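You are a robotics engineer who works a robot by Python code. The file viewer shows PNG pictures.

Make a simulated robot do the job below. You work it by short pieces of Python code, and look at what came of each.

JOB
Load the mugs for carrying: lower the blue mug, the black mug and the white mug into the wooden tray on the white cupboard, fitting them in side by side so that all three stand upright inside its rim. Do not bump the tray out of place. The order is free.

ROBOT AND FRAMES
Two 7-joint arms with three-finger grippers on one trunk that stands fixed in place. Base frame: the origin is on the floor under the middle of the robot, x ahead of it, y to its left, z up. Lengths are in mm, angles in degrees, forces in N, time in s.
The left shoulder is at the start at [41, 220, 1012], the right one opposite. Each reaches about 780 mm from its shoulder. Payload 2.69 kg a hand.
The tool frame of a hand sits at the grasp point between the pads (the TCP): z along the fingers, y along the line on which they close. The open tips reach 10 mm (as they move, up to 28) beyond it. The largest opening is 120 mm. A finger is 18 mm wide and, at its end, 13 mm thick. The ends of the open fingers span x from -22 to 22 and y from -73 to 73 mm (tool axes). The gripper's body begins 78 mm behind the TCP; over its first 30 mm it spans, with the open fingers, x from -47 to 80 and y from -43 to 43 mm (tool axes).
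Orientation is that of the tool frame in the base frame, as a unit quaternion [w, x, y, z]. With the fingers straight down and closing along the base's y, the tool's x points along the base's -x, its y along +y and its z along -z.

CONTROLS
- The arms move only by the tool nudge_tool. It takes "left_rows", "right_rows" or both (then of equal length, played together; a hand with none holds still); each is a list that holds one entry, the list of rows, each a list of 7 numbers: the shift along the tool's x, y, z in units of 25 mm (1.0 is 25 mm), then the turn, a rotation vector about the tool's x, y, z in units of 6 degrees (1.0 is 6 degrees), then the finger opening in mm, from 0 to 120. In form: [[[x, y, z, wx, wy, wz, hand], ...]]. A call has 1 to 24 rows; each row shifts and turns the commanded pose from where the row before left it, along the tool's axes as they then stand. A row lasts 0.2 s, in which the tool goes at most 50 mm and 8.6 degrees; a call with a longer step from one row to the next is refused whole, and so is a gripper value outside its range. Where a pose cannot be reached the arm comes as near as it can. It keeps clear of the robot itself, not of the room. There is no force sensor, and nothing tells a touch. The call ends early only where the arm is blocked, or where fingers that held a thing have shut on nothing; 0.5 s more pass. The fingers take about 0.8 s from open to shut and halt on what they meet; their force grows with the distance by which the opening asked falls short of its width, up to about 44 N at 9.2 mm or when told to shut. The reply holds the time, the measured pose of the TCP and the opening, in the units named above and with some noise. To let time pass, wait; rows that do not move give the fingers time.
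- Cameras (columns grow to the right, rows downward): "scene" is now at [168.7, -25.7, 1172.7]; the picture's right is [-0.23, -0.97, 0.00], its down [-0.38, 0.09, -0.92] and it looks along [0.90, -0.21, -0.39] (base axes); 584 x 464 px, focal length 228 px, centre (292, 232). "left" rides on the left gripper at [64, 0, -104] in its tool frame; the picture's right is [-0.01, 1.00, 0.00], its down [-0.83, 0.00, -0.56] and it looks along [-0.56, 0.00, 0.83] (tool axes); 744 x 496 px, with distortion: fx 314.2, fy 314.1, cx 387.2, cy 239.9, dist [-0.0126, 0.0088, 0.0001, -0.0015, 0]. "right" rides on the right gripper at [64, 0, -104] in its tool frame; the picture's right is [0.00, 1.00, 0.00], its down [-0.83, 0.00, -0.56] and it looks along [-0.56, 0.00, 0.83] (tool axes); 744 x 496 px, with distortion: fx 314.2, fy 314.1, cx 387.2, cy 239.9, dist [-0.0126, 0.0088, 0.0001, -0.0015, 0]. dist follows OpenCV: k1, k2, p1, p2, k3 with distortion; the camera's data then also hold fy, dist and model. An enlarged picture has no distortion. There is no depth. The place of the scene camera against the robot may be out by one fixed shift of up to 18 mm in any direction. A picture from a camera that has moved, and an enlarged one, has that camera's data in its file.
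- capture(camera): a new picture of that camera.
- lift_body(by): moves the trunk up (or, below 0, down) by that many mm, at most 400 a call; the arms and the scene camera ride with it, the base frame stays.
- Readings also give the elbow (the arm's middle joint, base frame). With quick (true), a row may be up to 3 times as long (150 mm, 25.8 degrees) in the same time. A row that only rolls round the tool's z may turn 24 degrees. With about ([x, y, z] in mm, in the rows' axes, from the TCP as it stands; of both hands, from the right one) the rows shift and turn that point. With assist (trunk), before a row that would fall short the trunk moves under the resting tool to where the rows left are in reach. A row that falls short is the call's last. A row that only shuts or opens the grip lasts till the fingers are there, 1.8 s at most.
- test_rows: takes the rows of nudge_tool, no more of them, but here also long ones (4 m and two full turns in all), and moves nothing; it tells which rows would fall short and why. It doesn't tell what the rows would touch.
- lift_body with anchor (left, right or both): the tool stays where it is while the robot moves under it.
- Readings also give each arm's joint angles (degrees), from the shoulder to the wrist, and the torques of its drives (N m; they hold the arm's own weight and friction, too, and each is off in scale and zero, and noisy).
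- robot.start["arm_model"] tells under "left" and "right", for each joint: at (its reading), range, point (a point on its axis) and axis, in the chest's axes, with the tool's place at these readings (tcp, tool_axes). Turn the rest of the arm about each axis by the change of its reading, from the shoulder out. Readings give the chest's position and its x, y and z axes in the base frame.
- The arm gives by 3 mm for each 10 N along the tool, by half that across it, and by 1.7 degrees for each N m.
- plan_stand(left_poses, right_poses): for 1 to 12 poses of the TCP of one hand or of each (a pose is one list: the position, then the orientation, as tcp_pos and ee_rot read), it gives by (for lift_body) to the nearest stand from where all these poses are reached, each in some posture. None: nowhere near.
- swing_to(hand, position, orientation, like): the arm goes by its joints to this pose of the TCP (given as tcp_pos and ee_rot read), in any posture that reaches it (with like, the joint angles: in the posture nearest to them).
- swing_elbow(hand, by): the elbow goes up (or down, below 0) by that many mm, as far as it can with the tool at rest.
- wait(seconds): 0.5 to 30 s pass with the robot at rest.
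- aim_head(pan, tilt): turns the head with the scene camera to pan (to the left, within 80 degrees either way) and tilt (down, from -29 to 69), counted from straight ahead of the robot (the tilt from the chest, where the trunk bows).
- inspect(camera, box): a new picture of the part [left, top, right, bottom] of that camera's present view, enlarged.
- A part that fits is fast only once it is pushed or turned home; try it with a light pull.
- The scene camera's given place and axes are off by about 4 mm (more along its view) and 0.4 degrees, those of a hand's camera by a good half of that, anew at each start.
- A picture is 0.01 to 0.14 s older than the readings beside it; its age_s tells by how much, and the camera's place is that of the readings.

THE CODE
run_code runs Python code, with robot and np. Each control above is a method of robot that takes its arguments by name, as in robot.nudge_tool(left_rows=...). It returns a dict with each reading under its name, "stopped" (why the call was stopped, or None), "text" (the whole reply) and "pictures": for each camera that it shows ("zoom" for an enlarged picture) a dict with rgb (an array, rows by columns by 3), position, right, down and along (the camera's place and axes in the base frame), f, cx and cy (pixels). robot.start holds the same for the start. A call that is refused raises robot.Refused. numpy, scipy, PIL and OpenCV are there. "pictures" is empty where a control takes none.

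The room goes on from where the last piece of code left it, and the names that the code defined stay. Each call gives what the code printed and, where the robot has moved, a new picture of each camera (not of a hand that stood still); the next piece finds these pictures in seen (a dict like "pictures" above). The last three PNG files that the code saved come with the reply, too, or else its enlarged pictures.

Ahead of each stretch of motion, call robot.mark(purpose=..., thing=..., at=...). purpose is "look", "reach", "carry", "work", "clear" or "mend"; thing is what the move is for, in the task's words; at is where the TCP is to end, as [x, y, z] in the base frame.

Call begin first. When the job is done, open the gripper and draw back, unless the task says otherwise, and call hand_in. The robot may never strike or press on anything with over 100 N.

Request:
begin()

```text
The code runs in /workdir/runs/start0.
time: 0.0
left_tcp_pos: [279.9, -0.9, 1151.7]
left_ee_rot: [0.0, 0.0, 1.0, 0.0]
left_finger_gap: 120.1
left_joint angles: [169.6, 7.3, 87.2, 72.0, -34.5, -109.8, 73.6]
left_joint torques: [8.82, 3.79, 3.39, -4.25, 0.05, -0.07, 0.02]
left_elbow: [196.9, 228.9, 1259.5]
right_tcp_pos: [341.5, -410.4, 1117.2]
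right_ee_rot: [0.0, 0.0, 1.0, 0.0]
right_finger_gap: 120.0
right_joint angles: [169.6, -10.5, -72.5, 73.5, 34.4, -103.1, -60.5]
right_joint torques: [11.64, -4.07, -4.74, -4.53, -0.05, -0.05, 0.12]
right_elbow: [202.0, -193.9, 1255.0]
trunk travel left (down, up): [-379.0, 59.0]
chest position: [23.4, -0.4, 1019.0]
chest axes: [[0.9308, 0.0, -0.3657], [0.0, 1.0, 0.0], [0.3657, 0.0, 0.9308]]
head pan, tilt: [-13.5, 22.7]
at 0 s; pictures: scene, right, left
```

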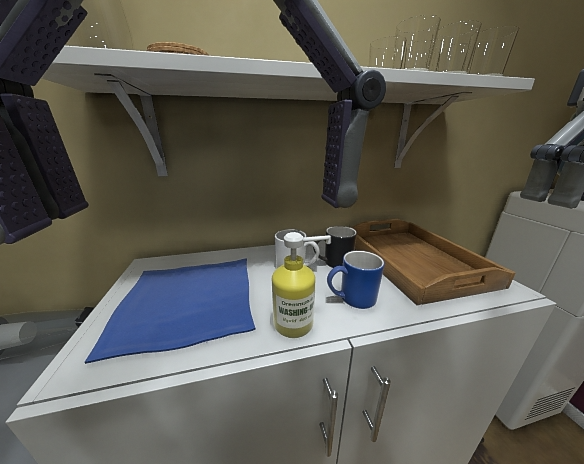

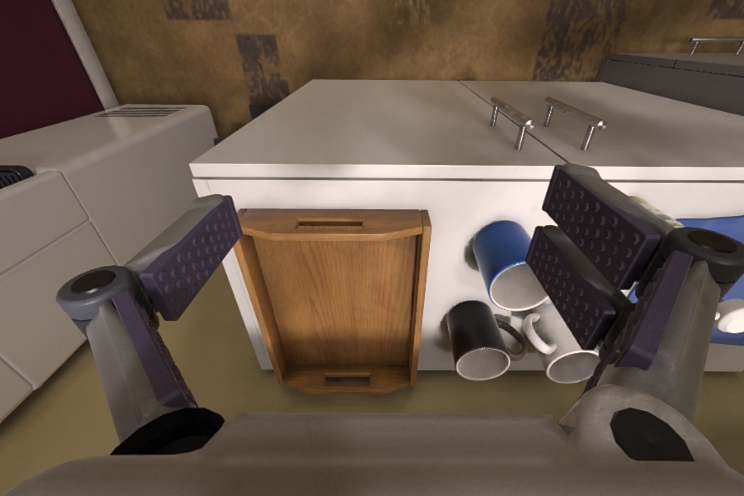

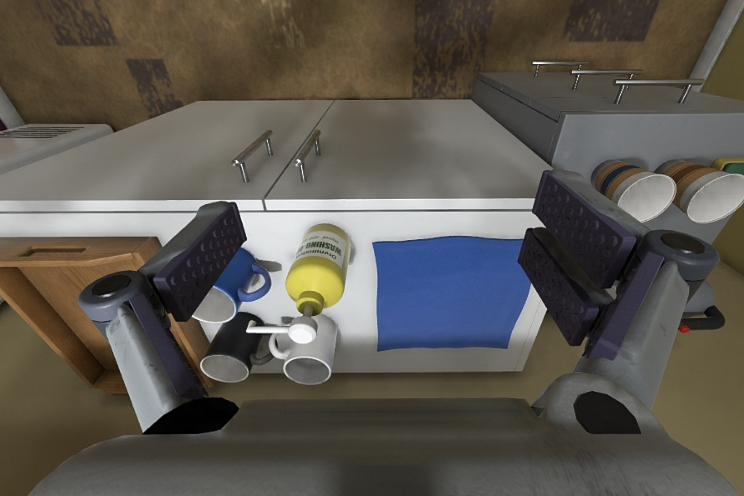

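```python
import pickle, cv2, json
from PIL import Image
s=robot.start
print({k:(v if k not in('pictures',) else None) for k,v in s.items()})
for c,p in s['pictures'].items():
    print(c,{k:v for k,v in p.items() if k!='rgb'})
r1=robot.inspect(camera='scene',box=[250,200,410,350])
r2=robot.inspect(camera='scene',box=[345,200,535,330])
r3=robot.inspect(camera='right',box=[420,200,660,400])
for r in (r1,r2,r3):
    print({k:v for k,v in r['pictures']['zoom'].items() if k!='rgb'}, r['pictures']['zoom']['rgb'].shape)
```

```text
{'stopped': None, 'text': 'time: 0.0\nleft_tcp_pos: [279.9, -0.9, 1151.7]\nleft_ee_rot: [0.0, 0.0, 1.0, 0.0]\nleft_finger_gap: 120.1\nleft_joint angles: [169.6, 7.3, 87.2, 72.0, -34.5, -109.8, 73.6]\nleft_joint torques: [8.82, 3.79, 3.39, -4.25, 0.05, -0.07, 0.02]\nleft_elbow: [196.9, 228.9, 1259.5]\nright_tcp_pos: [341.5, -410.4, 1117.2]\nright_ee_rot: [0.0, 0.0, 1.0, 0.0]\nright_finger_gap: 120.0\nright_joint angles: [169.6, -10.5, -72.5, 73.5, 34.4, -103.1, -60.5]\nright_joint torques: [11.64, -4.07, -4.74, -4.53, -0.05, -0.05, 0.12]\nright_elbow: [202.0, -193.9, 1255.0]\ntrunk travel left (down, up): [-379.0, 59.0]\nchest position: [23.4, -0.4, 1019.0]\nchest axes: [[0.9308, 0.0, -0.3657], [0.0, 1.0, 0.0], [0.3657, 0.0, 0.9308]]\nhead pan, tilt: [-13.5, 22.7]', 'time': 0.0, 'left_tcp_pos': [279.9, -0.9, 1151.7], 'left_ee_rot': [0.0, 0.0, 1.0, 0.0], 'left_finger_gap': 120.1, 'left_joint angles': [169.6, 7.3, 87.2, 72.0, -34.5, -109.8, 73.6], 'left_joint torques': [8.82, 3.79, 3.39, -4.25, 0.05, -0.07, 0.02], 'left_elbow': [196.9, 228.9, 1259.5], 'right_tcp_pos': [341.5, -410.4, 1117.2], 'right_ee_rot': [0.0, 0.0, 1.0, 0.0], 'right_finger_gap': 120.0, 'right_joint angles': [169.6, -10.5, -72.5, 73.5, 34.4, -103.1, -60.5], 'right_joint torques': [11.64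, -4.07, -4.74, -4.53, -0.05, -0.05, 0.12], 'right_elbow': [202.0, -193.9, 1255.0], 'trunk travel left (down, up)': [-379.0, 59.0], 'chest position': [23.4, -0.4, 1019.0], 'chest axes': [[0.9308, 0.0, -0.3657], [0.0, 1.0, 0.0], [0.3657, 0.0, 0.9308]], 'head pan, tilt': [-13.5, 22.7], 'pictures': None, 'arm_model': {'left': {'at': [169.62, 7.33, 87.18, 72.02, -34.47, -109.76, 73.58], 'range': [[-66.0, 170.0], [-23.0, 147.0], [-147.0, 147.0], [2.0, 144.0], [-164.0, 164.0], [-115.0, 115.0], [-172.0, 172.0]], 'point': [[20.0, 154.2, 0.0], [20.0, 220.2, 0.0], [35.6, 231.3, 85.2], [74.1, 229.3, 287.4], [88.8, 163.7, 348.1], [111.3, -1.3, 423.4], [131.5, -1.3, 372.2]], 'axis': [[0.0, -1.0, 0.0], [-0.9836, 0.0, 0.1802], [-0.1787, -0.1275, -0.9756], [0.9813, 0.0489, -0.1861], [-0.1231, 0.9029, -0.4119], [-0.8927, -0.282, -0.3515], [-0.3664, 0.0, 0.9305]], 'slides': [False, False, False, False, False, False, False], 'tcp': [192.1, -1.3, 218.3], 'tool_axes': [[-0.9305, 0.0006, -0.3664], [0.0006, 1.0, 0.0002], [0.3664, 0.0, -0.9305]]}, 'right': {'at': [169.6, -10.46, -72.54, 73.47, 34.38, -103.09, -60.52], 'range': [[-66.0, 170.0], [-23.0, 147.0], [-147.0, 147.0], [2.0, 144.0], [-164.0, 164.0], [-115.0, 115.0], [-172.0, 172.0]], 'point': [[20.0, -154.2, 0.0], [20.0, -220.2, 0.0], [35.5, -204.4, 84.5], [81.0, -193.9, 284.9], [114.4, -254.3, 343.5], [180.8, -409.3, 414.2], [201.0, -409.3, 363.0]], 'axis': [[0.0, -1.0, 0.0], [0.9836, 0.0, -0.1806], [0.1776, 0.1816, 0.9672], [0.9284, 0.295, -0.2259], [0.3634, -0.8476, 0.3866], [-0.81, -0.4925, -0.3185], [0.3661, -0.0002, -0.9306]], 'slides': [False, False, False, False, False, False, False], 'tcp': [261.5, -409.3, 209.1], 'tool_axes': [[-0.9306, -0.0003, -0.3661], [-0.0002, 1.0, -0.0004], [0.3661, -0.0002, -0.9306]]}}}
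scene {'position': array([ 168.7,  -25.7, 1172.7]), 'right': array([-0.2328, -0.9725,  0.    ]), 'down': array([-0.3758,  0.0899, -0.9223]), 'along': array([ 0.897 , -0.2147, -0.3864]), 'f': 228.1, 'cx': 292.0, 'cy': 232.0, 'age_s': 0.092}
right {'position': array([ 279.5, -410.3, 1221.4]), 'right': array([-4.4e-03,  1.0e+00, -4.0e-04]), 'down': array([0.831 , 0.0038, 0.5563]), 'along': array([ 0.5563,  0.0021, -0.831 ]), 'f': 314.2, 'cx': 387.2, 'cy': 239.9, 'fy': 314.1, 'dist': array([-0.0126,  0.0088,  0.0001, -0.0015,  0.    ]), 'model': 'radial', 'age_s': 0.08}
left {'position': array([ 217. ,   -1.9, 1255.3]), 'right': array([ 6.3e-03,  1.0e+00, -3.0e-04]), 'down': array([ 0.8301, -0.0051,  0.5577]), 'along': array([ 0.5577, -0.0037, -0.8301]), 'f': 314.2, 'cx': 387.2, 'cy': 239.9, 'fy': 314.1, 'dist': array([-0.0126,  0.0088,  0.0001, -0.0015,  0.    ]), 'model': 'radial', 'age_s': 0.073}
{'position': array([ 168.7,  -25.7, 1172.7]), 'right': array([-0.2328, -0.9725,  0.    ]), 'down': array([-0.3758,  0.0899, -0.9223]), 'along': array([ 0.897 , -0.2147, -0.3864]), 'f': 705.6, 'cx': 174.5, 'cy': 99.0, 'age_s': 0.092} (464, 584, 3)
{'position': array([ 168.7,  -25.7, 1172.7]), 'right': array([-0.2328, -0.9725,  0.    ]), 'down': array([-0.3758,  0.0899, -0.9223]), 'along': array([ 0.897 , -0.2147, -0.3864]), 'f': 701.1, 'cx': -162.9, 'cy': 130.6, 'age_s': 0.092} (464, 584, 3)
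{'position': array([ 279.5, -410.3, 1221.4]), 'right': array([-4.4e-03,  1.0e+00, -4.0e-04]), 'down': array([0.831 , 0.0038, 0.5563]), 'along': array([ 0.5563,  0.0021, -0.831 ]), 'f': 780.8, 'cx': -10.8, 'cy': 99.8, 'age_s': 0.08} (500, 744, 3)
at 0 s; pictures: 002_zoom.png, 003_zoom.png, 004_zoom.png
```

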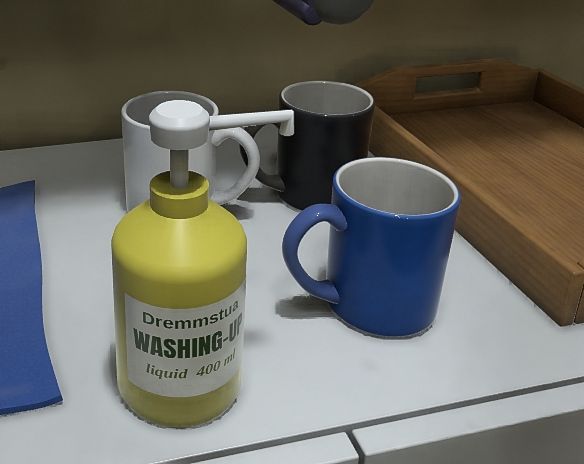

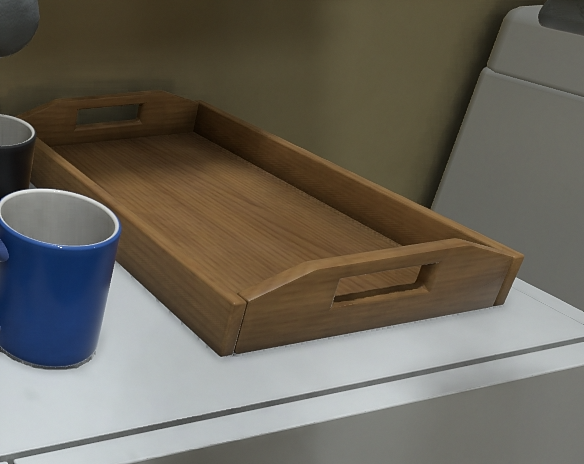

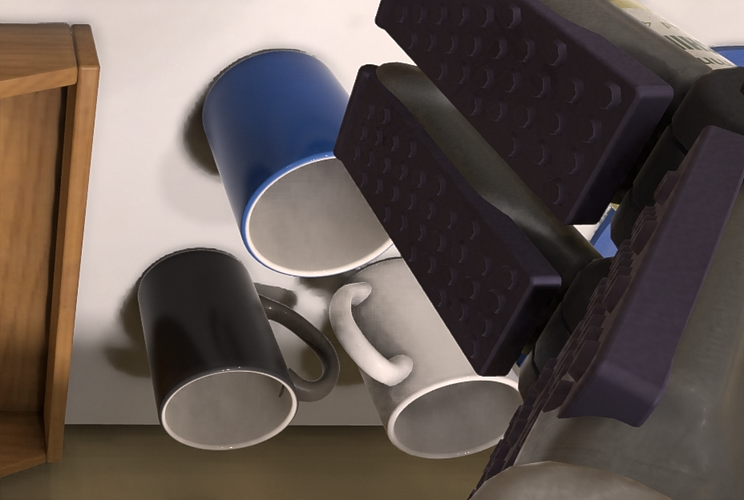

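```python
Z={}
Z['s1']=r1['pictures']['zoom'];Z['s2']=r2['pictures']['zoom'];Z['r1']=r3['pictures']['zoom']
Z['l1']=robot.inspect(camera='left',box=[170,210,380,400])['pictures']['zoom']
Z['r2']=robot.inspect(camera='right',box=[190,190,470,410])['pictures']['zoom']
Z['s3']=robot.inspect(camera='scene',box=[330,0,584,200])['pictures']['zoom']
P0=s['pictures']
def ray(p,u,v):
    if 'dist' in p and p.get('dist') is not None:
        K=np.array([[p['f'],0,p['cx']],[0,p.get('fy',p['f']),p['cy']],[0,0,1]])
        x,y=cv2.undistortPoints(np.array([[[u,v]]],float),K,np.array(p['dist'],float))[0,0]
    else:
        x=(u-p['cx'])/p['f'];y=(v-p['cy'])/p['f']
    d=np.array(p['along'])+x*np.array(p['right'])+y*np.array(p['down'])
    return np.array(p['position'],float),d/np.linalg.norm(d)
def proj(p,X):
    X=np.atleast_2d(np.array(X,float))-p['position']
    z=X@p['along'];x=X@p['right']/z;y=X@p['down']/z
    if 'dist' in p and p.get('dist') is not None:
        k1,k2,p1,p2,k3=p['dist'];r2=x*x+y*y;f=1+k1*r2+k2*r2**2+k3*r2**3
        x,y=x*f+2*p1*x*y+p2*(r2+2*x*x),y*f+p1*(r2+2*y*y)+2*p2*x*y
    return np.stack([p['cx']+p['f']*x,p['cy']+p.get('fy',p['f'])*y],1)
def tri(obs):
    A=np.zeros((3,3));b=np.zeros(3);R=[]
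    for p,u,v in obs:
        o,d=ray(p,u,v);M=np.eye(3)-np.outer(d,d);A+=M;b+=M@o;R.append((o,M))
    X=np.linalg.solve(A,b)
    return X.round(1),[round(float(np.linalg.norm(M@(X-o))),1) for o,M in R]
def onz(p,u,v,z):
    o,d=ray(p,u,v);return (o+d*(z-o[2])/d[2]).round(1)
```

```text
at 0 s; pictures: 005_zoom.png, 006_zoom.png, 007_zoom.png
```

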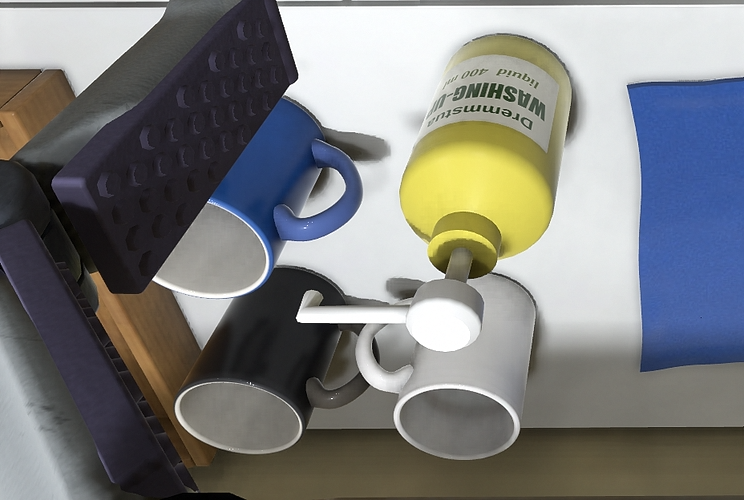

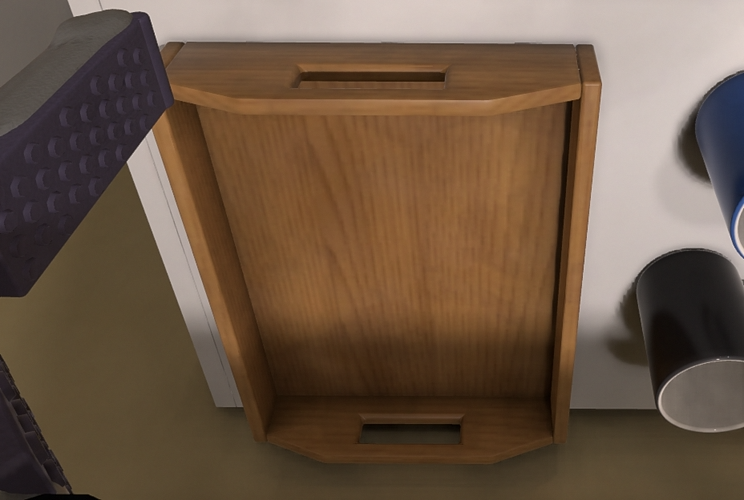

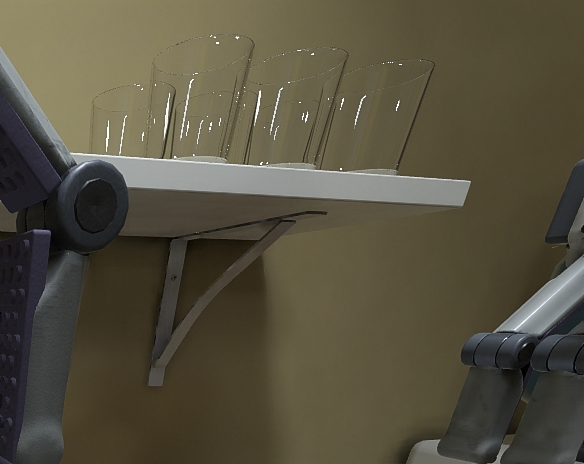

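```python
print('black',tri([(Z['l1'],240,416),(Z['r1'],229,410),(Z['s1'],326,98)]),tri([(Z['l1'],240,416),(Z['r1'],229,410)]))
print('white',tri([(Z['l1'],457,423),(Z['r1'],455,418),(Z['s1'],171,109)]),tri([(Z['l1'],457,423),(Z['r1'],455,418)]))
print('blue',tri([(Z['l1'],207,249),(Z['r1'],319,215),(Z['s1'],397,187)]),tri([(Z['l1'],207,249),(Z['r1'],319,215)]))
print('gap',tri([(Z['s1'],349,432),(P0['left'],263,200),(P0['right'],566,164)]),tri([(P0['left'],263,200),(P0['right'],566,164)]))
print('tray near left bottom',tri([(Z['s2'],220,356),(Z['r2'],593,44),(Z['l1'],62,70)]),tri([(Z['r2'],593,44),(Z['l1'],62,70)]))
print('tray near left top',tri([(Z['s2'],234,304),(Z['r2'],601,83)]))
print('tray near right bottom',tri([(Z['s2'],503,305),(Z['r2'],169,42)]))
print('tray far right top',tri([(Z['s2'],200,99),(Z['r2'],256,443)]))
print('pump',tri([(Z['s1'],179,110),(Z['l1'],443,324)]))
print('spout',tri([(Z['s1'],291,115),(Z['l1'],299,317)]))
```

```text
black (array([ 673.1, -272.6,  947.1]), [3.3, 2.7, 5.2]) (array([ 676.8, -270.7,  946.6]), [0.8, 0.8])
white (array([ 681.6, -140.2,  946.5]), [4.3, 2.3, 5.8]) (array([ 685.8, -136.9,  945.6]), [0.5, 0.5])
blue (array([ 530.1, -253.5,  942.9]), [7.2, 1.2, 8.0]) (array([ 536. , -249.7,  939.3]), [1.2, 1.2])
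gap (array([ 420.9, -185.2,  849. ]), [6.8, 3.4, 6.0]) (array([ 420.2, -184.3,  842.4]), [2.6, 2.6])
tray near left bottom (array([ 474.9, -356.9,  855. ]), [4.7, 1.2, 3.6]) (array([ 477.7, -355.8,  853.5]), [0.8, 0.8])
tray near left top (array([ 472.3, -357.7,  899. ]), [3.0, 3.0])
tray near right bottom (array([ 473. , -603. ,  854.6]), [2.8, 2.8])
tray far right top (array([ 802.9, -600.7,  900.1]), [2.9, 2.9])
pump (array([ 497.7, -102.7, 1023.7]), [4.2, 4.2])
spout (array([ 511.7, -172.8, 1007.6]), [3.5, 3.5])
at 0 s; pictures: none, as the robot has not moved
```

```python
from scipy.optimize import least_squares
obs=[[('l1',240,416),('r1',229,410),('s1',326,98)],
[('l1',457,423),('r1',455,418),('s1',171,109)],
[('l1',207,249),('r1',319,215),('s1',397,187)],
[('s2',220,356),('r2',593,44),('l1',62,70)],
[('s2',234,304),('r2',601,83)],[('s2',503,305),('r2',169,42)],[('s2',200,99),('r2',256,443)],
[('s1',179,110),('l1',443,324)],[('s1',291,115),('l1',299,317)],
[('s1',62,403),('l1',627,85)],[('s1',35,181),('l1',639,372)]]
def sh(p,d):
    q=dict(p);q['position']=np.array(p['position'])+d;return q
def res(x):
    d=x[:3];out=[]
    for i,o in enumerate(obs):
        X=x[3+3*i:6+3*i]
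        for c,u,v in o:
            p=sh(Z[c],d) if c[0]=='s' else Z[c]
            out+=list(proj(p,X)[0]-[u,v])
    return np.array(out)
x0=np.concatenate([np.zeros(3)]+[tri([(Z[c],u,v) for c,u,v in o])[0] for o in obs])
f=least_squares(res,x0,loss='soft_l1')
print(f.x.reshape(-1,3).round(1),np.abs(f.fun).max())
SOFF=f.x[:3]
def circ(c,r,n=72):
    t=np.linspace(0,2*np.pi,n);return np.stack([c[0]+r*np.cos(t),c[1]+r*np.sin(t),np.full(n,c[2])],1)
def draw(p,curves,name,sc=2):
    im=cv2.resize(np.ascontiguousarray(p['rgb']),None,fx=sc,fy=sc,interpolation=cv2.INTER_CUBIC)
    for C in curves:
        q=((proj(p,C)+.5)*sc-.5)
        cv2.polylines(im,[(q*16).astype(np.int32)],False,(255,0,0),1,cv2.LINE_AA,4)
    Image.fromarray(im).save(name)
X=f.x.reshape(-1,3)[1:]
cs=[]
for i,r in zip(range(3),(41,41,41)):
    cs+= [circ(X[i],r),circ([X[i][0],X[i][1],851],r)]
draw(Z['l1'],cs,'a.png');draw(Z['r1'],cs,'b.png');draw(sh(Z['s1'],SOFF),cs,'c.png')
```

```text
[[   3.3    8.     2.4]
 [ 676.9 -270.5  946.2]
 [ 685.3 -137.   945.8]
 [ 535.4 -250.4  940.5]
 [ 477.9 -355.8  853.3]
 [ 478.  -356.   895.3]
 [ 478.1 -604.5  851.2]
 [ 816.5 -604.3  895. ]
 [ 483.8  -94.1 1034.5]
 [ 497.6 -161.  1019.1]
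 [ 496.4  -27.   845.8]
 [ 762.   -26.4  851.4]] 8.287904989757294
at 0 s; pictures: a.png, b.png, c.png
```

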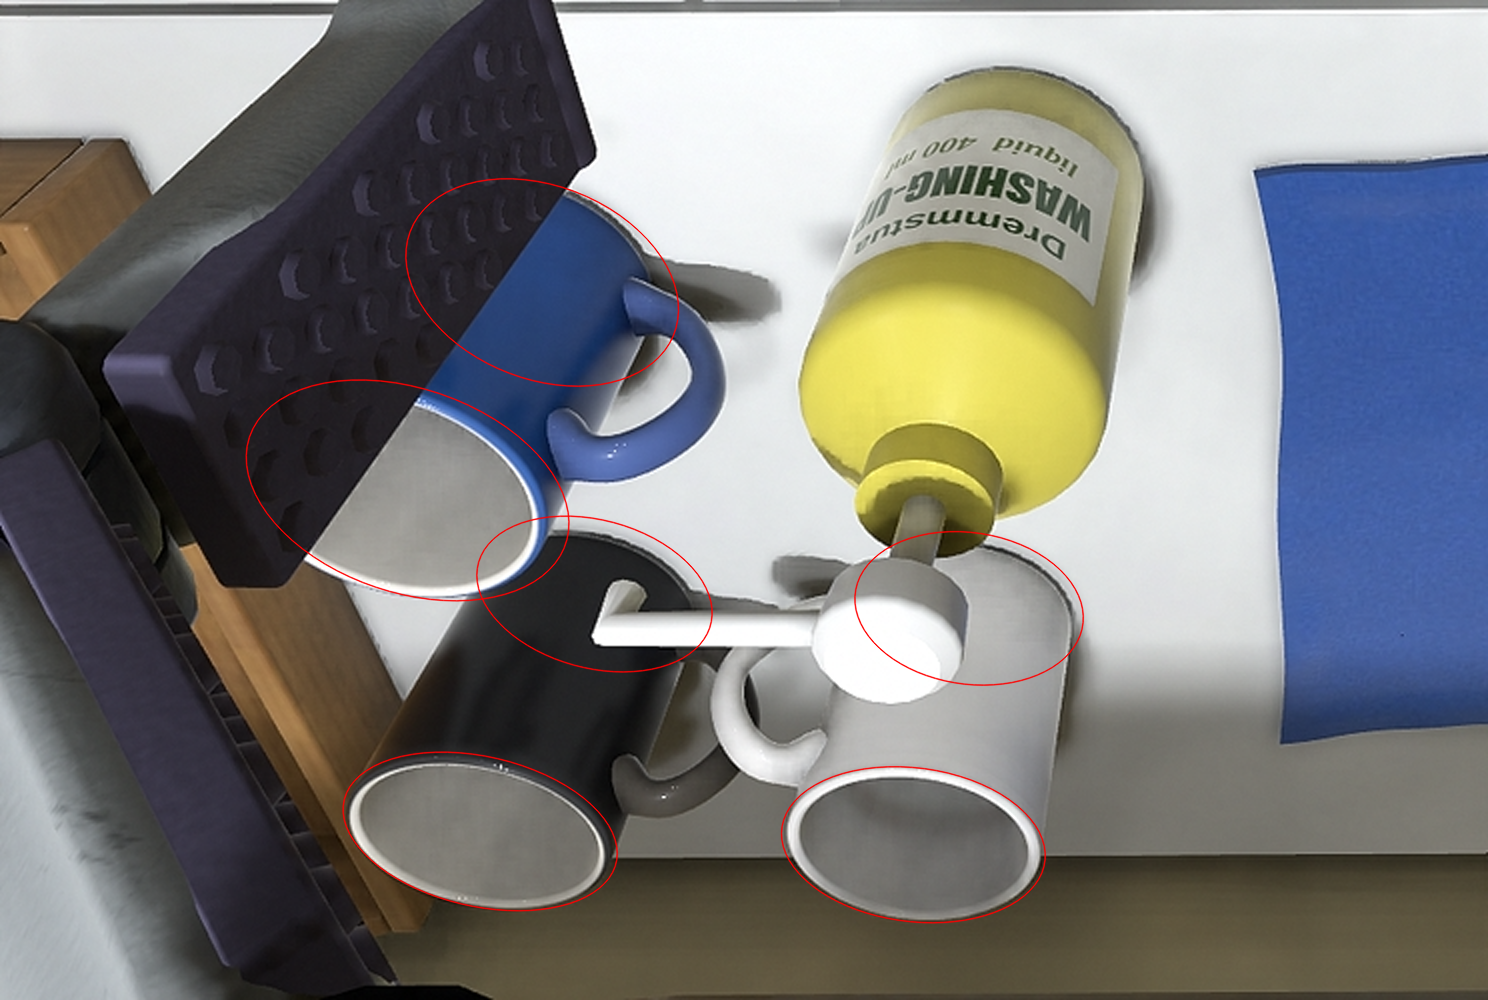

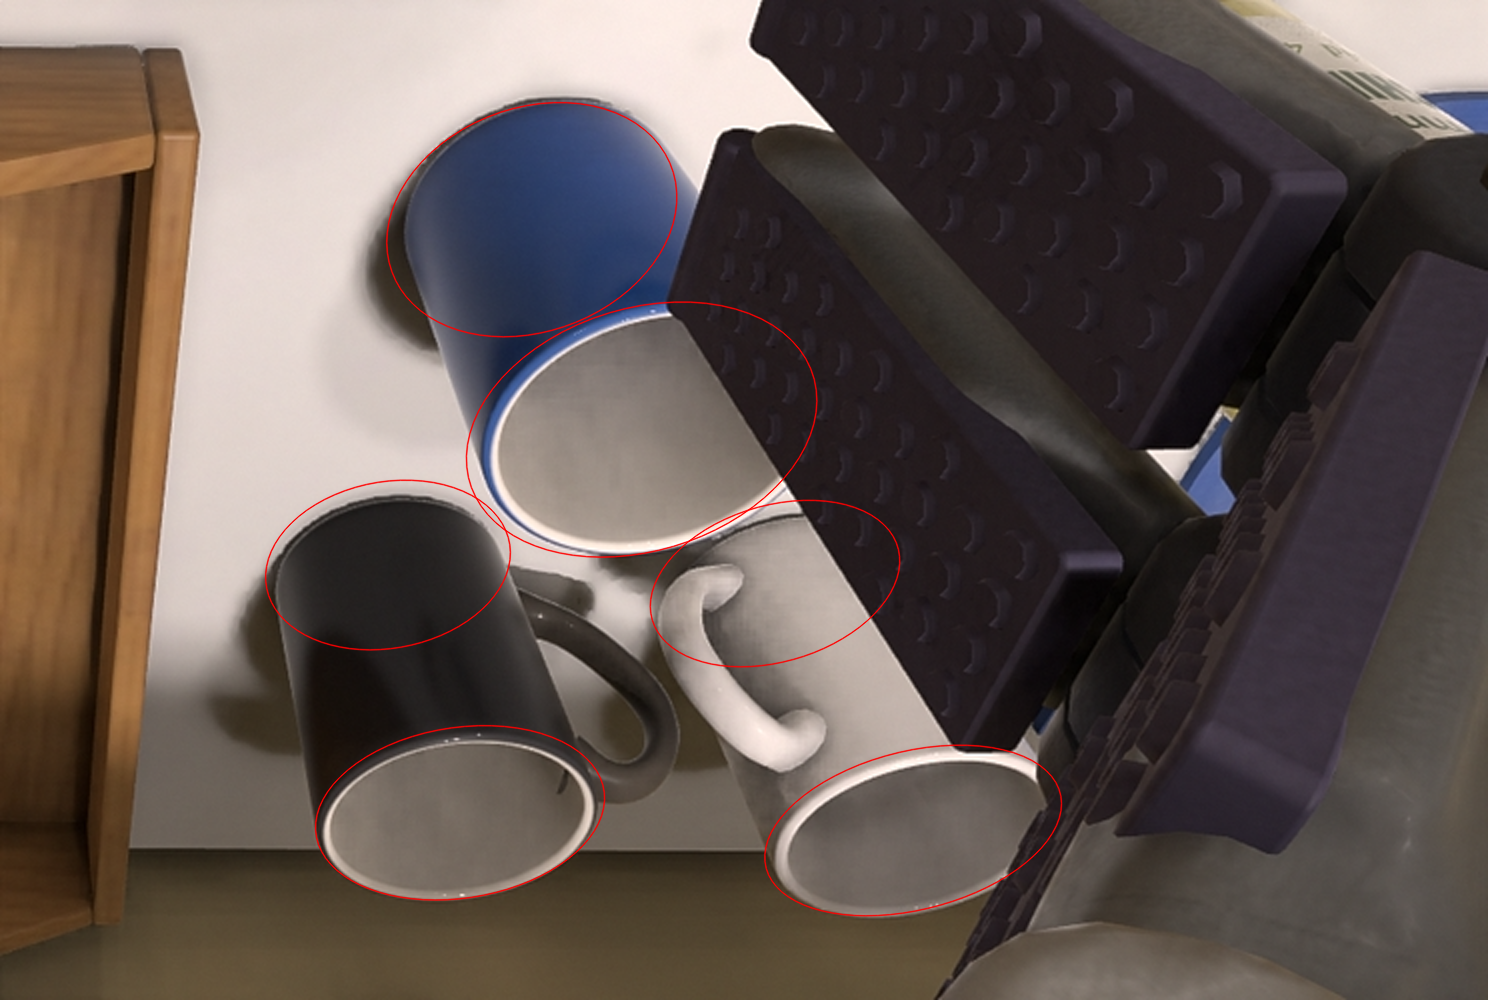

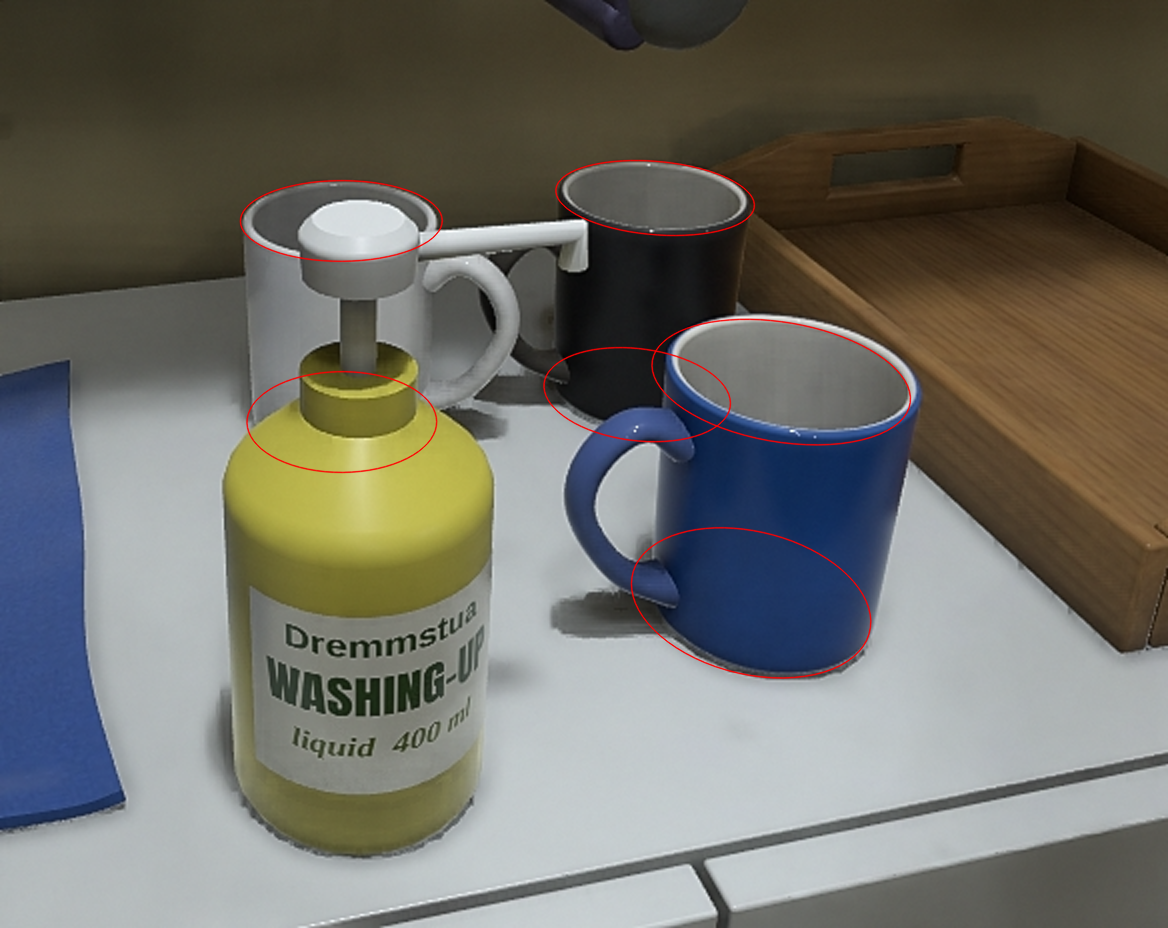

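```python
from scipy.spatial.transform import Rotation as Rot
rim={'blue':{'l1':[(420,392),(470,408),(520,450),(548,500),(548,540),(520,580),(460,598),(400,595),(340,580)],
'r1':[(668,305),(600,316),(540,352),(497,402),(483,450),(495,505),(540,542),(620,557),(700,540),(750,515),(787,488)],
's1':[(665,362),(690,328),(760,315),(840,326),(900,355),(922,390),(900,425),(820,443),(740,430),(690,400)]},
'black':{'l1':[(346,810),(370,770),(440,756),(520,768),(590,805),(616,855),(590,895),(510,908),(420,890),(365,850)],
'r1':[(319,830),(350,775),(420,740),(490,731),(560,745),(601,795),(570,855),(500,890),(430,899),(350,880)],
's1':[(557,190),(590,166),(640,161),(700,172),(753,205),(725,228),(680,233),(600,220)]},
'white':{'l1':[(785,830),(820,782),(895,768),(980,785),(1044,850),(1010,903),(930,920),(840,900)],'r1':[(772,850),(810,793),(880,758),(950,748),(1020,757),(800,900),(870,916),(950,903)],'s1':[(243,222),(280,190),(345,181),(400,190),(437,218),(280,252)]}}
base={'blue':{'l1':[(565,192),(610,220),(645,265)],'r1':[(407,215),(440,155),(500,112),(560,100),(620,112)],'s1':[(690,640),(730,663),(790,672),(840,665),(866,640)]},
'black':{'l1':[(560,533),(620,540),(670,575)],'r1':[(278,570),(320,520),(400,498),(460,508)],'s1':[(570,402),(600,418)]},
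'white':{'l1':[(1000,550),(1050,580)],'r1':[(740,528),(790,517)]}}
pts=[obs[i] for i in (3,4,5,6,9,10)]
def adj(p,e):
    q=dict(p);R=Rot.from_rotvec(np.radians(e[3:6])).as_matrix()
    q['position']=np.array(p['position'])+e[:3]
    for k in('right','down','along'):q[k]=R@np.array(p[k])
    return q
def onz_(p,u,v,z):
    o,d=ray(p,u,v);return (o+d*(z-o[2])/d[2])
names=['blue','black','white']
def res(x):
    E={'s':x[:6],'l':x[6:12],'r':x[12:18]};zt=x[18];out=[]
    C={k:adj(Z[k],E[k[0]]) for k in Z}
    for i,n in enumerate(names):
        cx,cy,cz,r,rb=x[19+5*i:24+5*i]
        for D,z,rr in((rim,cz,r),(base,zt,rb)):
            for c,L in D[n].items():
                for u,v in L:
                    X=onz_(C[c],(u+.5)/2-.5,(v+.5)/2-.5,z);out.append((np.hypot(X[0]-cx,X[1]-cy)-rr)/0.8)
    for i,o in enumerate(pts):
        X=x[34+3*i:37+3*i]
        for c,u,v in o: out+=list((proj(C[c],X)[0]-[u,v])/1.5)
        if i in(0,2):out.append((X[2]-zt)/1)
    out+=list(x[:3]/10)+list(x[3:6]/.4)+list(x[6:9]/2)+list(x[9:12]/.2)+list(x[12:15]/2)+list(x[15:18]/.2)
    return np.array(out)
x0=np.concatenate([np.zeros(18),[851],[535,-252,943,40,38],[677,-270,946,40,38],[685,-137,946,40,38]]+[tri([(Z[c],u,v) for c,u,v in o])[0] for o in pts])
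f=least_squares(res,x0,loss='soft_l1')
np.set_printoptions(suppress=True,linewidth=150)
print(f.x[:18].reshape(3,6).round(2),f.x[18],'\n',f.x[19:34].reshape(3,5).round(1),'\n',f.x[34:].reshape(-1,3).round(1),np.sqrt((f.fun**2).mean()))
E={'s':f.x[:6],'l':f.x[6:12],'r':f.x[12:18]};ZT=f.x[18];M=dict(zip(names,f.x[19:34].reshape(3,5)))
C={k:adj(Z[k],E[k[0]]) for k in Z};C0={k:adj(P0[k],E[k[0]]) for k in P0}
print('wall',onz(C['r2'],600,409,ZT),onz(C['l1'],600,428,ZT))
WX=onz(C['r2'],600,409,ZT)[0]
def onx(p,u,v,x):
    o,d=ray(p,u,v);return (o+d*(x-o[0])/d[0]).round(1)
print('bracket bottom',onx(C['s3'],155,385,WX+10),'top',onx(C['s3'],178,239,WX+10),'shelf back right',onx(C['s3'],263,239,WX+10))
b=onx(C['s3'],263,239,WX+10)
def ony(p,u,v,y):
    o,d=ray(p,u,v);return (o+d*(y-o[1])/d[1]).round(1)
print('shelf front',ony(C['s3'],463,207,b[1]),onz(C['s3'],463,207,b[2]),onz(C['s3'],130,187,b[2]),ony(C['s3'],470,181,b[1]))
print('left bracket',onx(C0['scene'],162,176,WX+10),onx(C0['scene'],146,95,WX+10))
for uv in[(601,83),(581,84),(566,443),(256,443),(267,441),(553,441)]:print(uv,onz(C['r2'],*uv,895))
for uv in[(275,397),(548,400),(200,110)]:print(uv,onz(C['r2'],*uv,ZT+8))
print('floor',tri([(C['r2'],275,397),(C['s2'],193,131)]))
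print('handle top',tri([(C['r2'],245,98),(C['s2'],467,245)]),tri([(C['r2'],494,100),(C['s2'],313,269)]))
print('pump',tri([(C['s1'],179,107),(C['l1'],444,330)]),tri([(C['s1'],291,115),(C['l1'],299,317)]))
def handle(m,a):
    t=np.linspace(-np.pi/2,np.pi/2,20);rr=m[3]+30*np.cos(t);a=np.radians(a)
    return np.stack([m[0]+rr*np.cos(a),m[1]+rr*np.sin(a),(m[2]+ZT)/2+2+32*np.sin(t)],1)
HA={'blue':105,'black':65,'white':-120}
cs=[]
for n in names:
    m=M[n];cs+=[circ(m[:3],m[3]),circ([m[0],m[1],ZT],m[4]),handle(m,HA[n])]
draw(C['l1'],cs,'a.png');draw(C['r1'],cs,'b.png');draw(C['s1'],cs,'c.png')
```

```text
[[ 3.61  7.18  5.09 -0.    0.15  0.  ]
 [-0.41 -0.9   1.26  0.02  0.03 -0.05]
 [ 0.26  0.61 -1.6   0.12 -0.1   0.03]] 857.7345909936067 
 [[ 527.1 -250.6  948.3   40.3   36.8]
 [ 674.4 -270.6  948.6   39.6   36.9]
 [ 682.7 -137.3  947.9   40.    38.3]] 
 [[ 475.6 -354.7  857.2]
 [ 476.3 -355.3  898.4]
 [ 474.4 -598.8  857.5]
 [ 810.7 -600.3  898.1]
 [ 494.   -27.8  849.5]
 [ 760.1  -27.4  853.2]] 0.8266759668337531
wall [ 826.  -322.3  857.7] [826.1 -61.4 857.7]
bracket bottom [ 836.  -529.6 1083.1] top [ 836.  -525.9 1264.1] shelf back right [ 836.  -655.8 1267.5]
shelf front [ 610.1 -655.8 1269.2] [ 601.8 -643.7 1267.5] [ 600.1 -294.6 1267.5] [ 611.9 -655.8 1290.3]
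left bracket [ 836.   169.4 1081.4] [ 836.   166.1 1263.4]
(601, 83) [ 478.3 -354.8  895. ]
(581, 84) [ 479.  -365.4  895. ]
(566, 443) [ 815.2 -354.7  895. ]
(256, 443) [ 815.8 -602.2  895. ]
(267, 441) [ 813.  -592.9  895. ]
(553, 441) [ 812.5 -365.2  895. ]
(275, 397) [ 798.1 -591.7  865.7]
(548, 400) [ 801.6 -368.   865.7]
(200, 110) [ 516.  -587.8  865.7]
floor (array([ 803.7, -593.6,  861.9]), [0.0, 0.0])
handle top (array([ 474.3, -537.4,  917.5]), [0.2, 0.2]) (array([ 476.2, -411.7,  916. ]), [0.4, 0.4])
pump (array([ 484.7,  -94.9, 1037.6]), [0.7, 0.7]) (array([ 494. , -160.2, 1022.7]), [0.3, 0.3])
at 0 s; pictures: a.png, b.png, c.png
```

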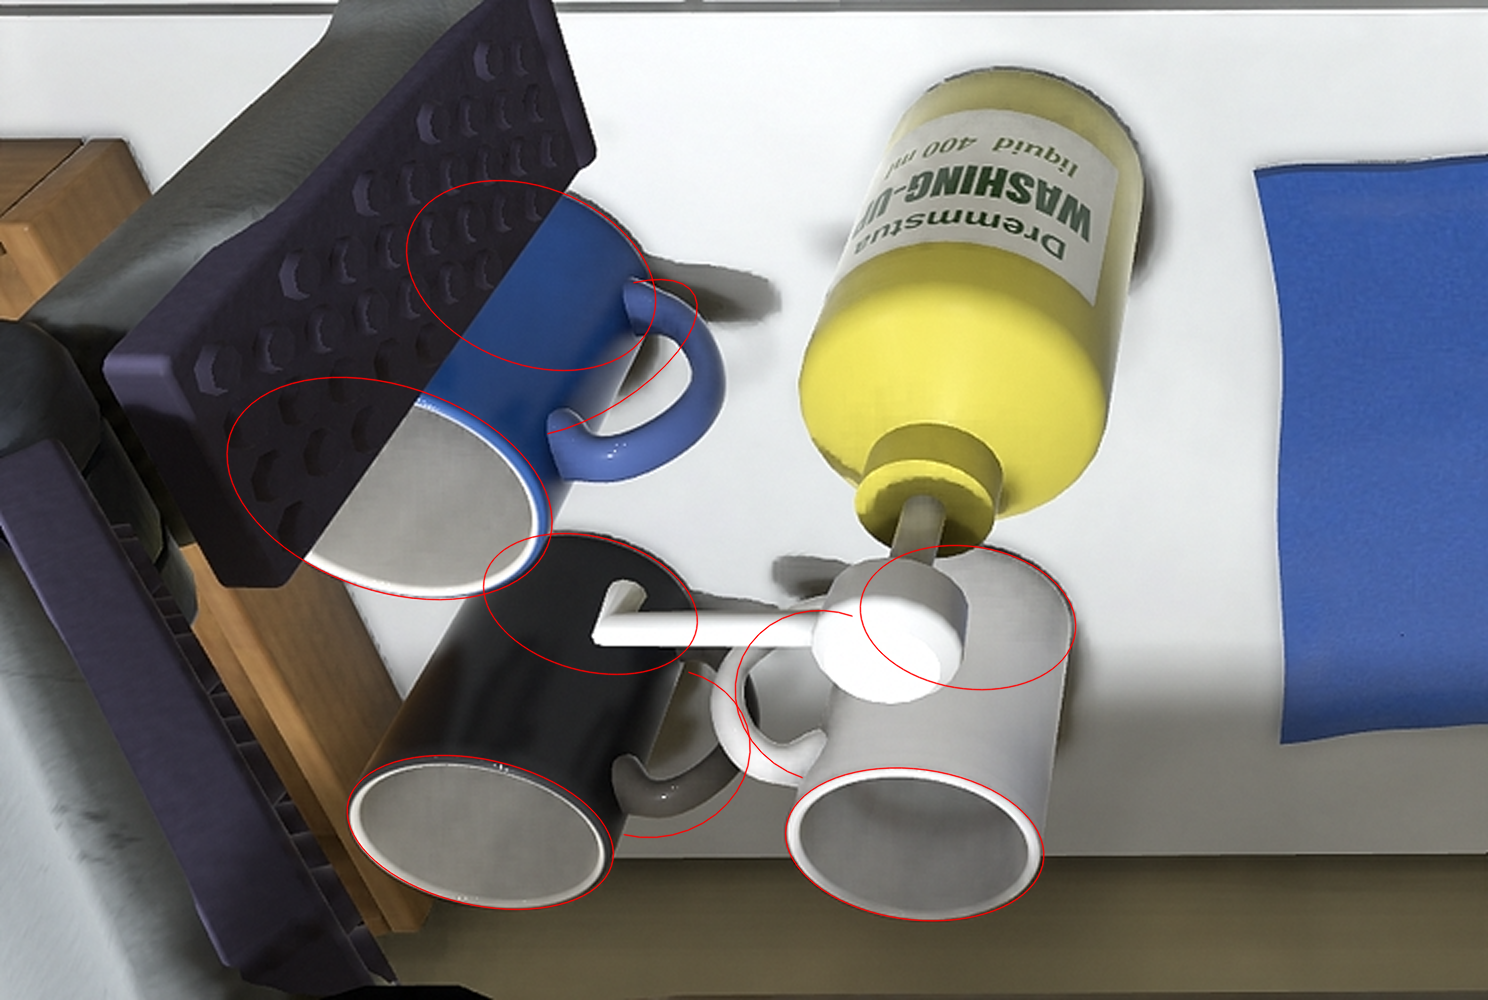

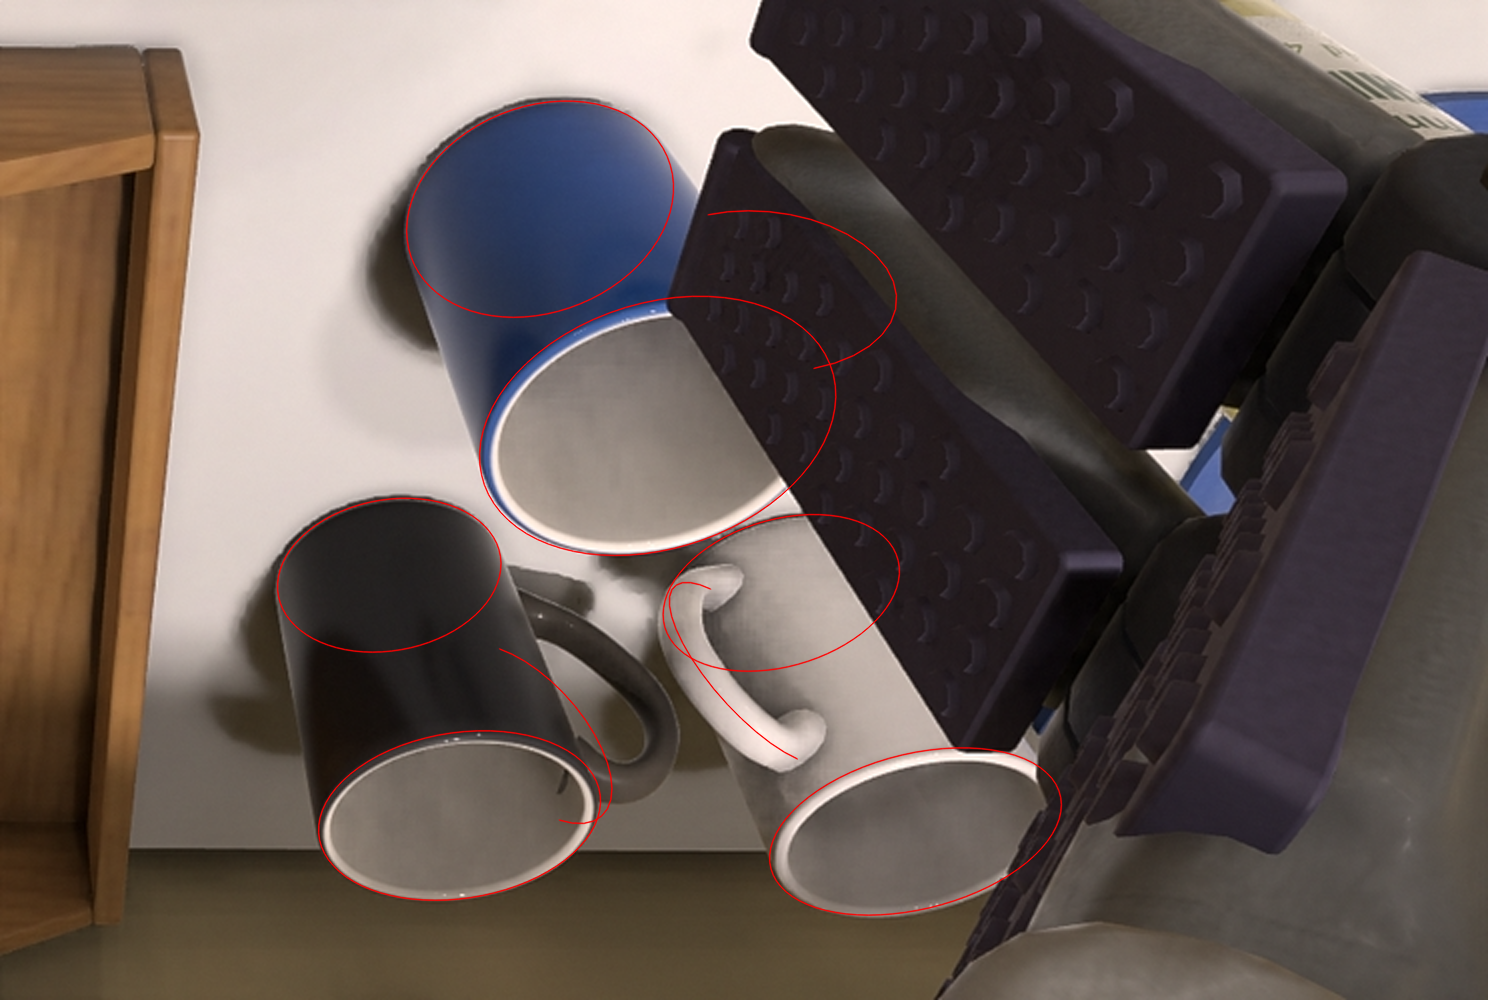

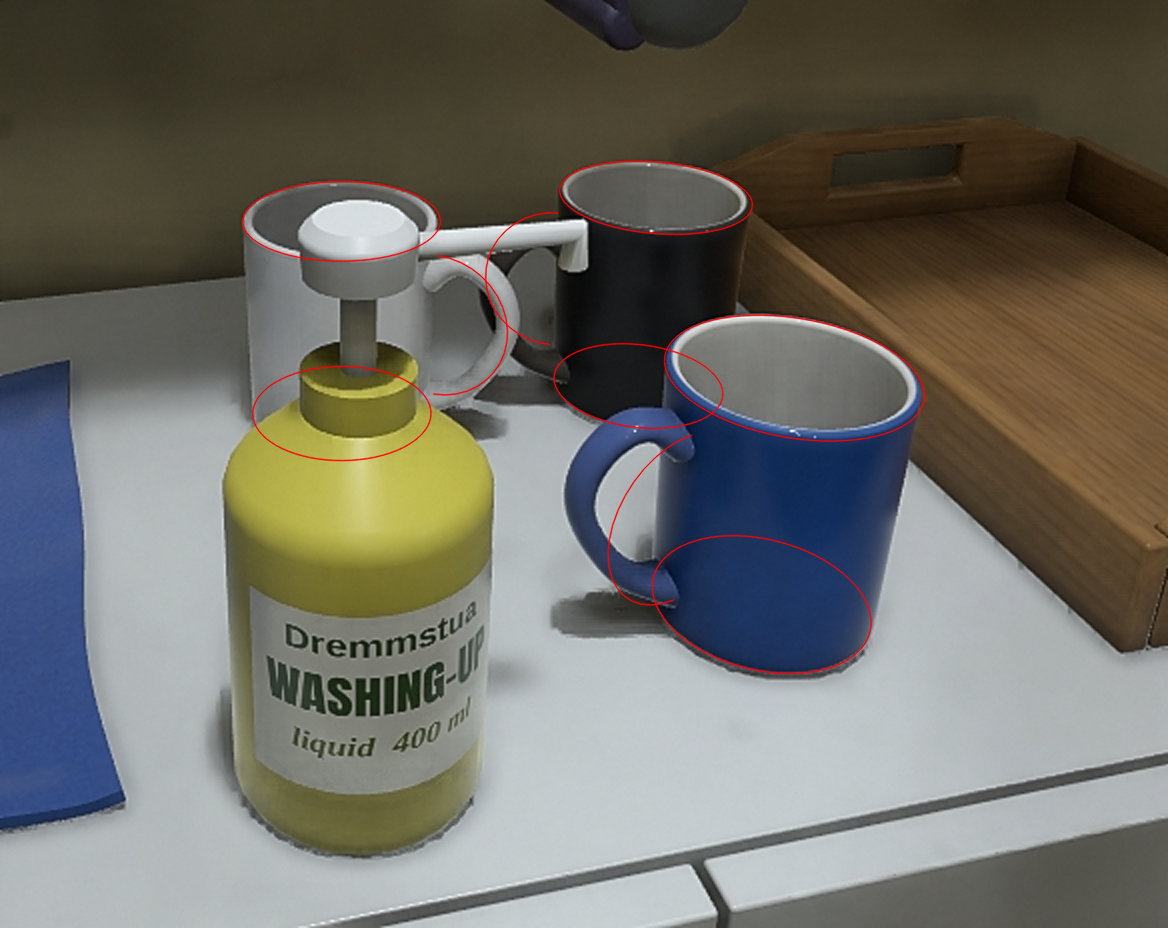

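```python
from scipy.spatial.transform import Slerp
def ori(phi,tilt):
    p,t=np.radians([phi,tilt]);h=np.array([np.cos(p),np.sin(p),0]);u=np.array([0,0,1.])
    z=h*np.sin(t)-u*np.cos(t);x=h*np.cos(t)+u*np.sin(t)
    return Rot.from_matrix(np.stack([x,np.cross(z,x),z],1))
def quat(R):
    q=R.as_quat();return [float(q[3]),float(q[0]),float(q[1]),float(q[2])]
def fromq(q):return Rot.from_quat([q[1],q[2],q[3],q[0]])
def pose(p,phi,t):return [float(a) for a in p]+quat(ori(phi,t))
def rows_from(p0,R0,seq):
    rows=[]
    for p,R,g in seq:
        d=R0.inv().apply(np.array(p,float)-p0)/25;w=np.degrees((R0.inv()*R).as_rotvec())/6
        rows.append([float(a) for a in(*d,*w,g)]);p0=np.array(p,float);R0=R
    return rows
st=s
def cur():return np.array(st['right_tcp_pos']),fromq(st['right_ee_rot'])
for nm,ps in {'blue':pose([527,-251,920],55,50),'black':pose([674,-271,920],45,50),'white':pose([683,-137,920],45,50),
 'far':pose([745,-479,928],0,50),'far2':pose([735,-470,928],-15,55),'far3':pose([735,-450,928],-15,60),'mid':pose([645,-479,928],5,50),'near':pose([550,-479,928],45,50)}.items():
    print(nm,robot.plan_stand(right_poses=[ps])['text'])
HA={'blue':93,'black':86,'white':-119}
def handle(m,a):
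    t=np.linspace(-np.pi/2,np.pi/2,20);rr=m[3]+34*np.cos(t)**.7;a=np.radians(a)
    return np.stack([m[0]+rr*np.cos(a),m[1]+rr*np.sin(a),903+35*np.sin(t)],1)
cs=[handle(M[n],HA[n]) for n in names]
draw(C['l1'],cs,'a.png',1);draw(C['r1'],cs,'b.png',1);draw(C['s1'],cs,'c.png',1)
```

```text
blue by: 0.0
black by: None
white by: 0.0
far by: None
far2 by: None
far3 by: None
mid by: 0.0
near by: None
at 0 s; pictures: scene, a.png, b.png, c.png
```

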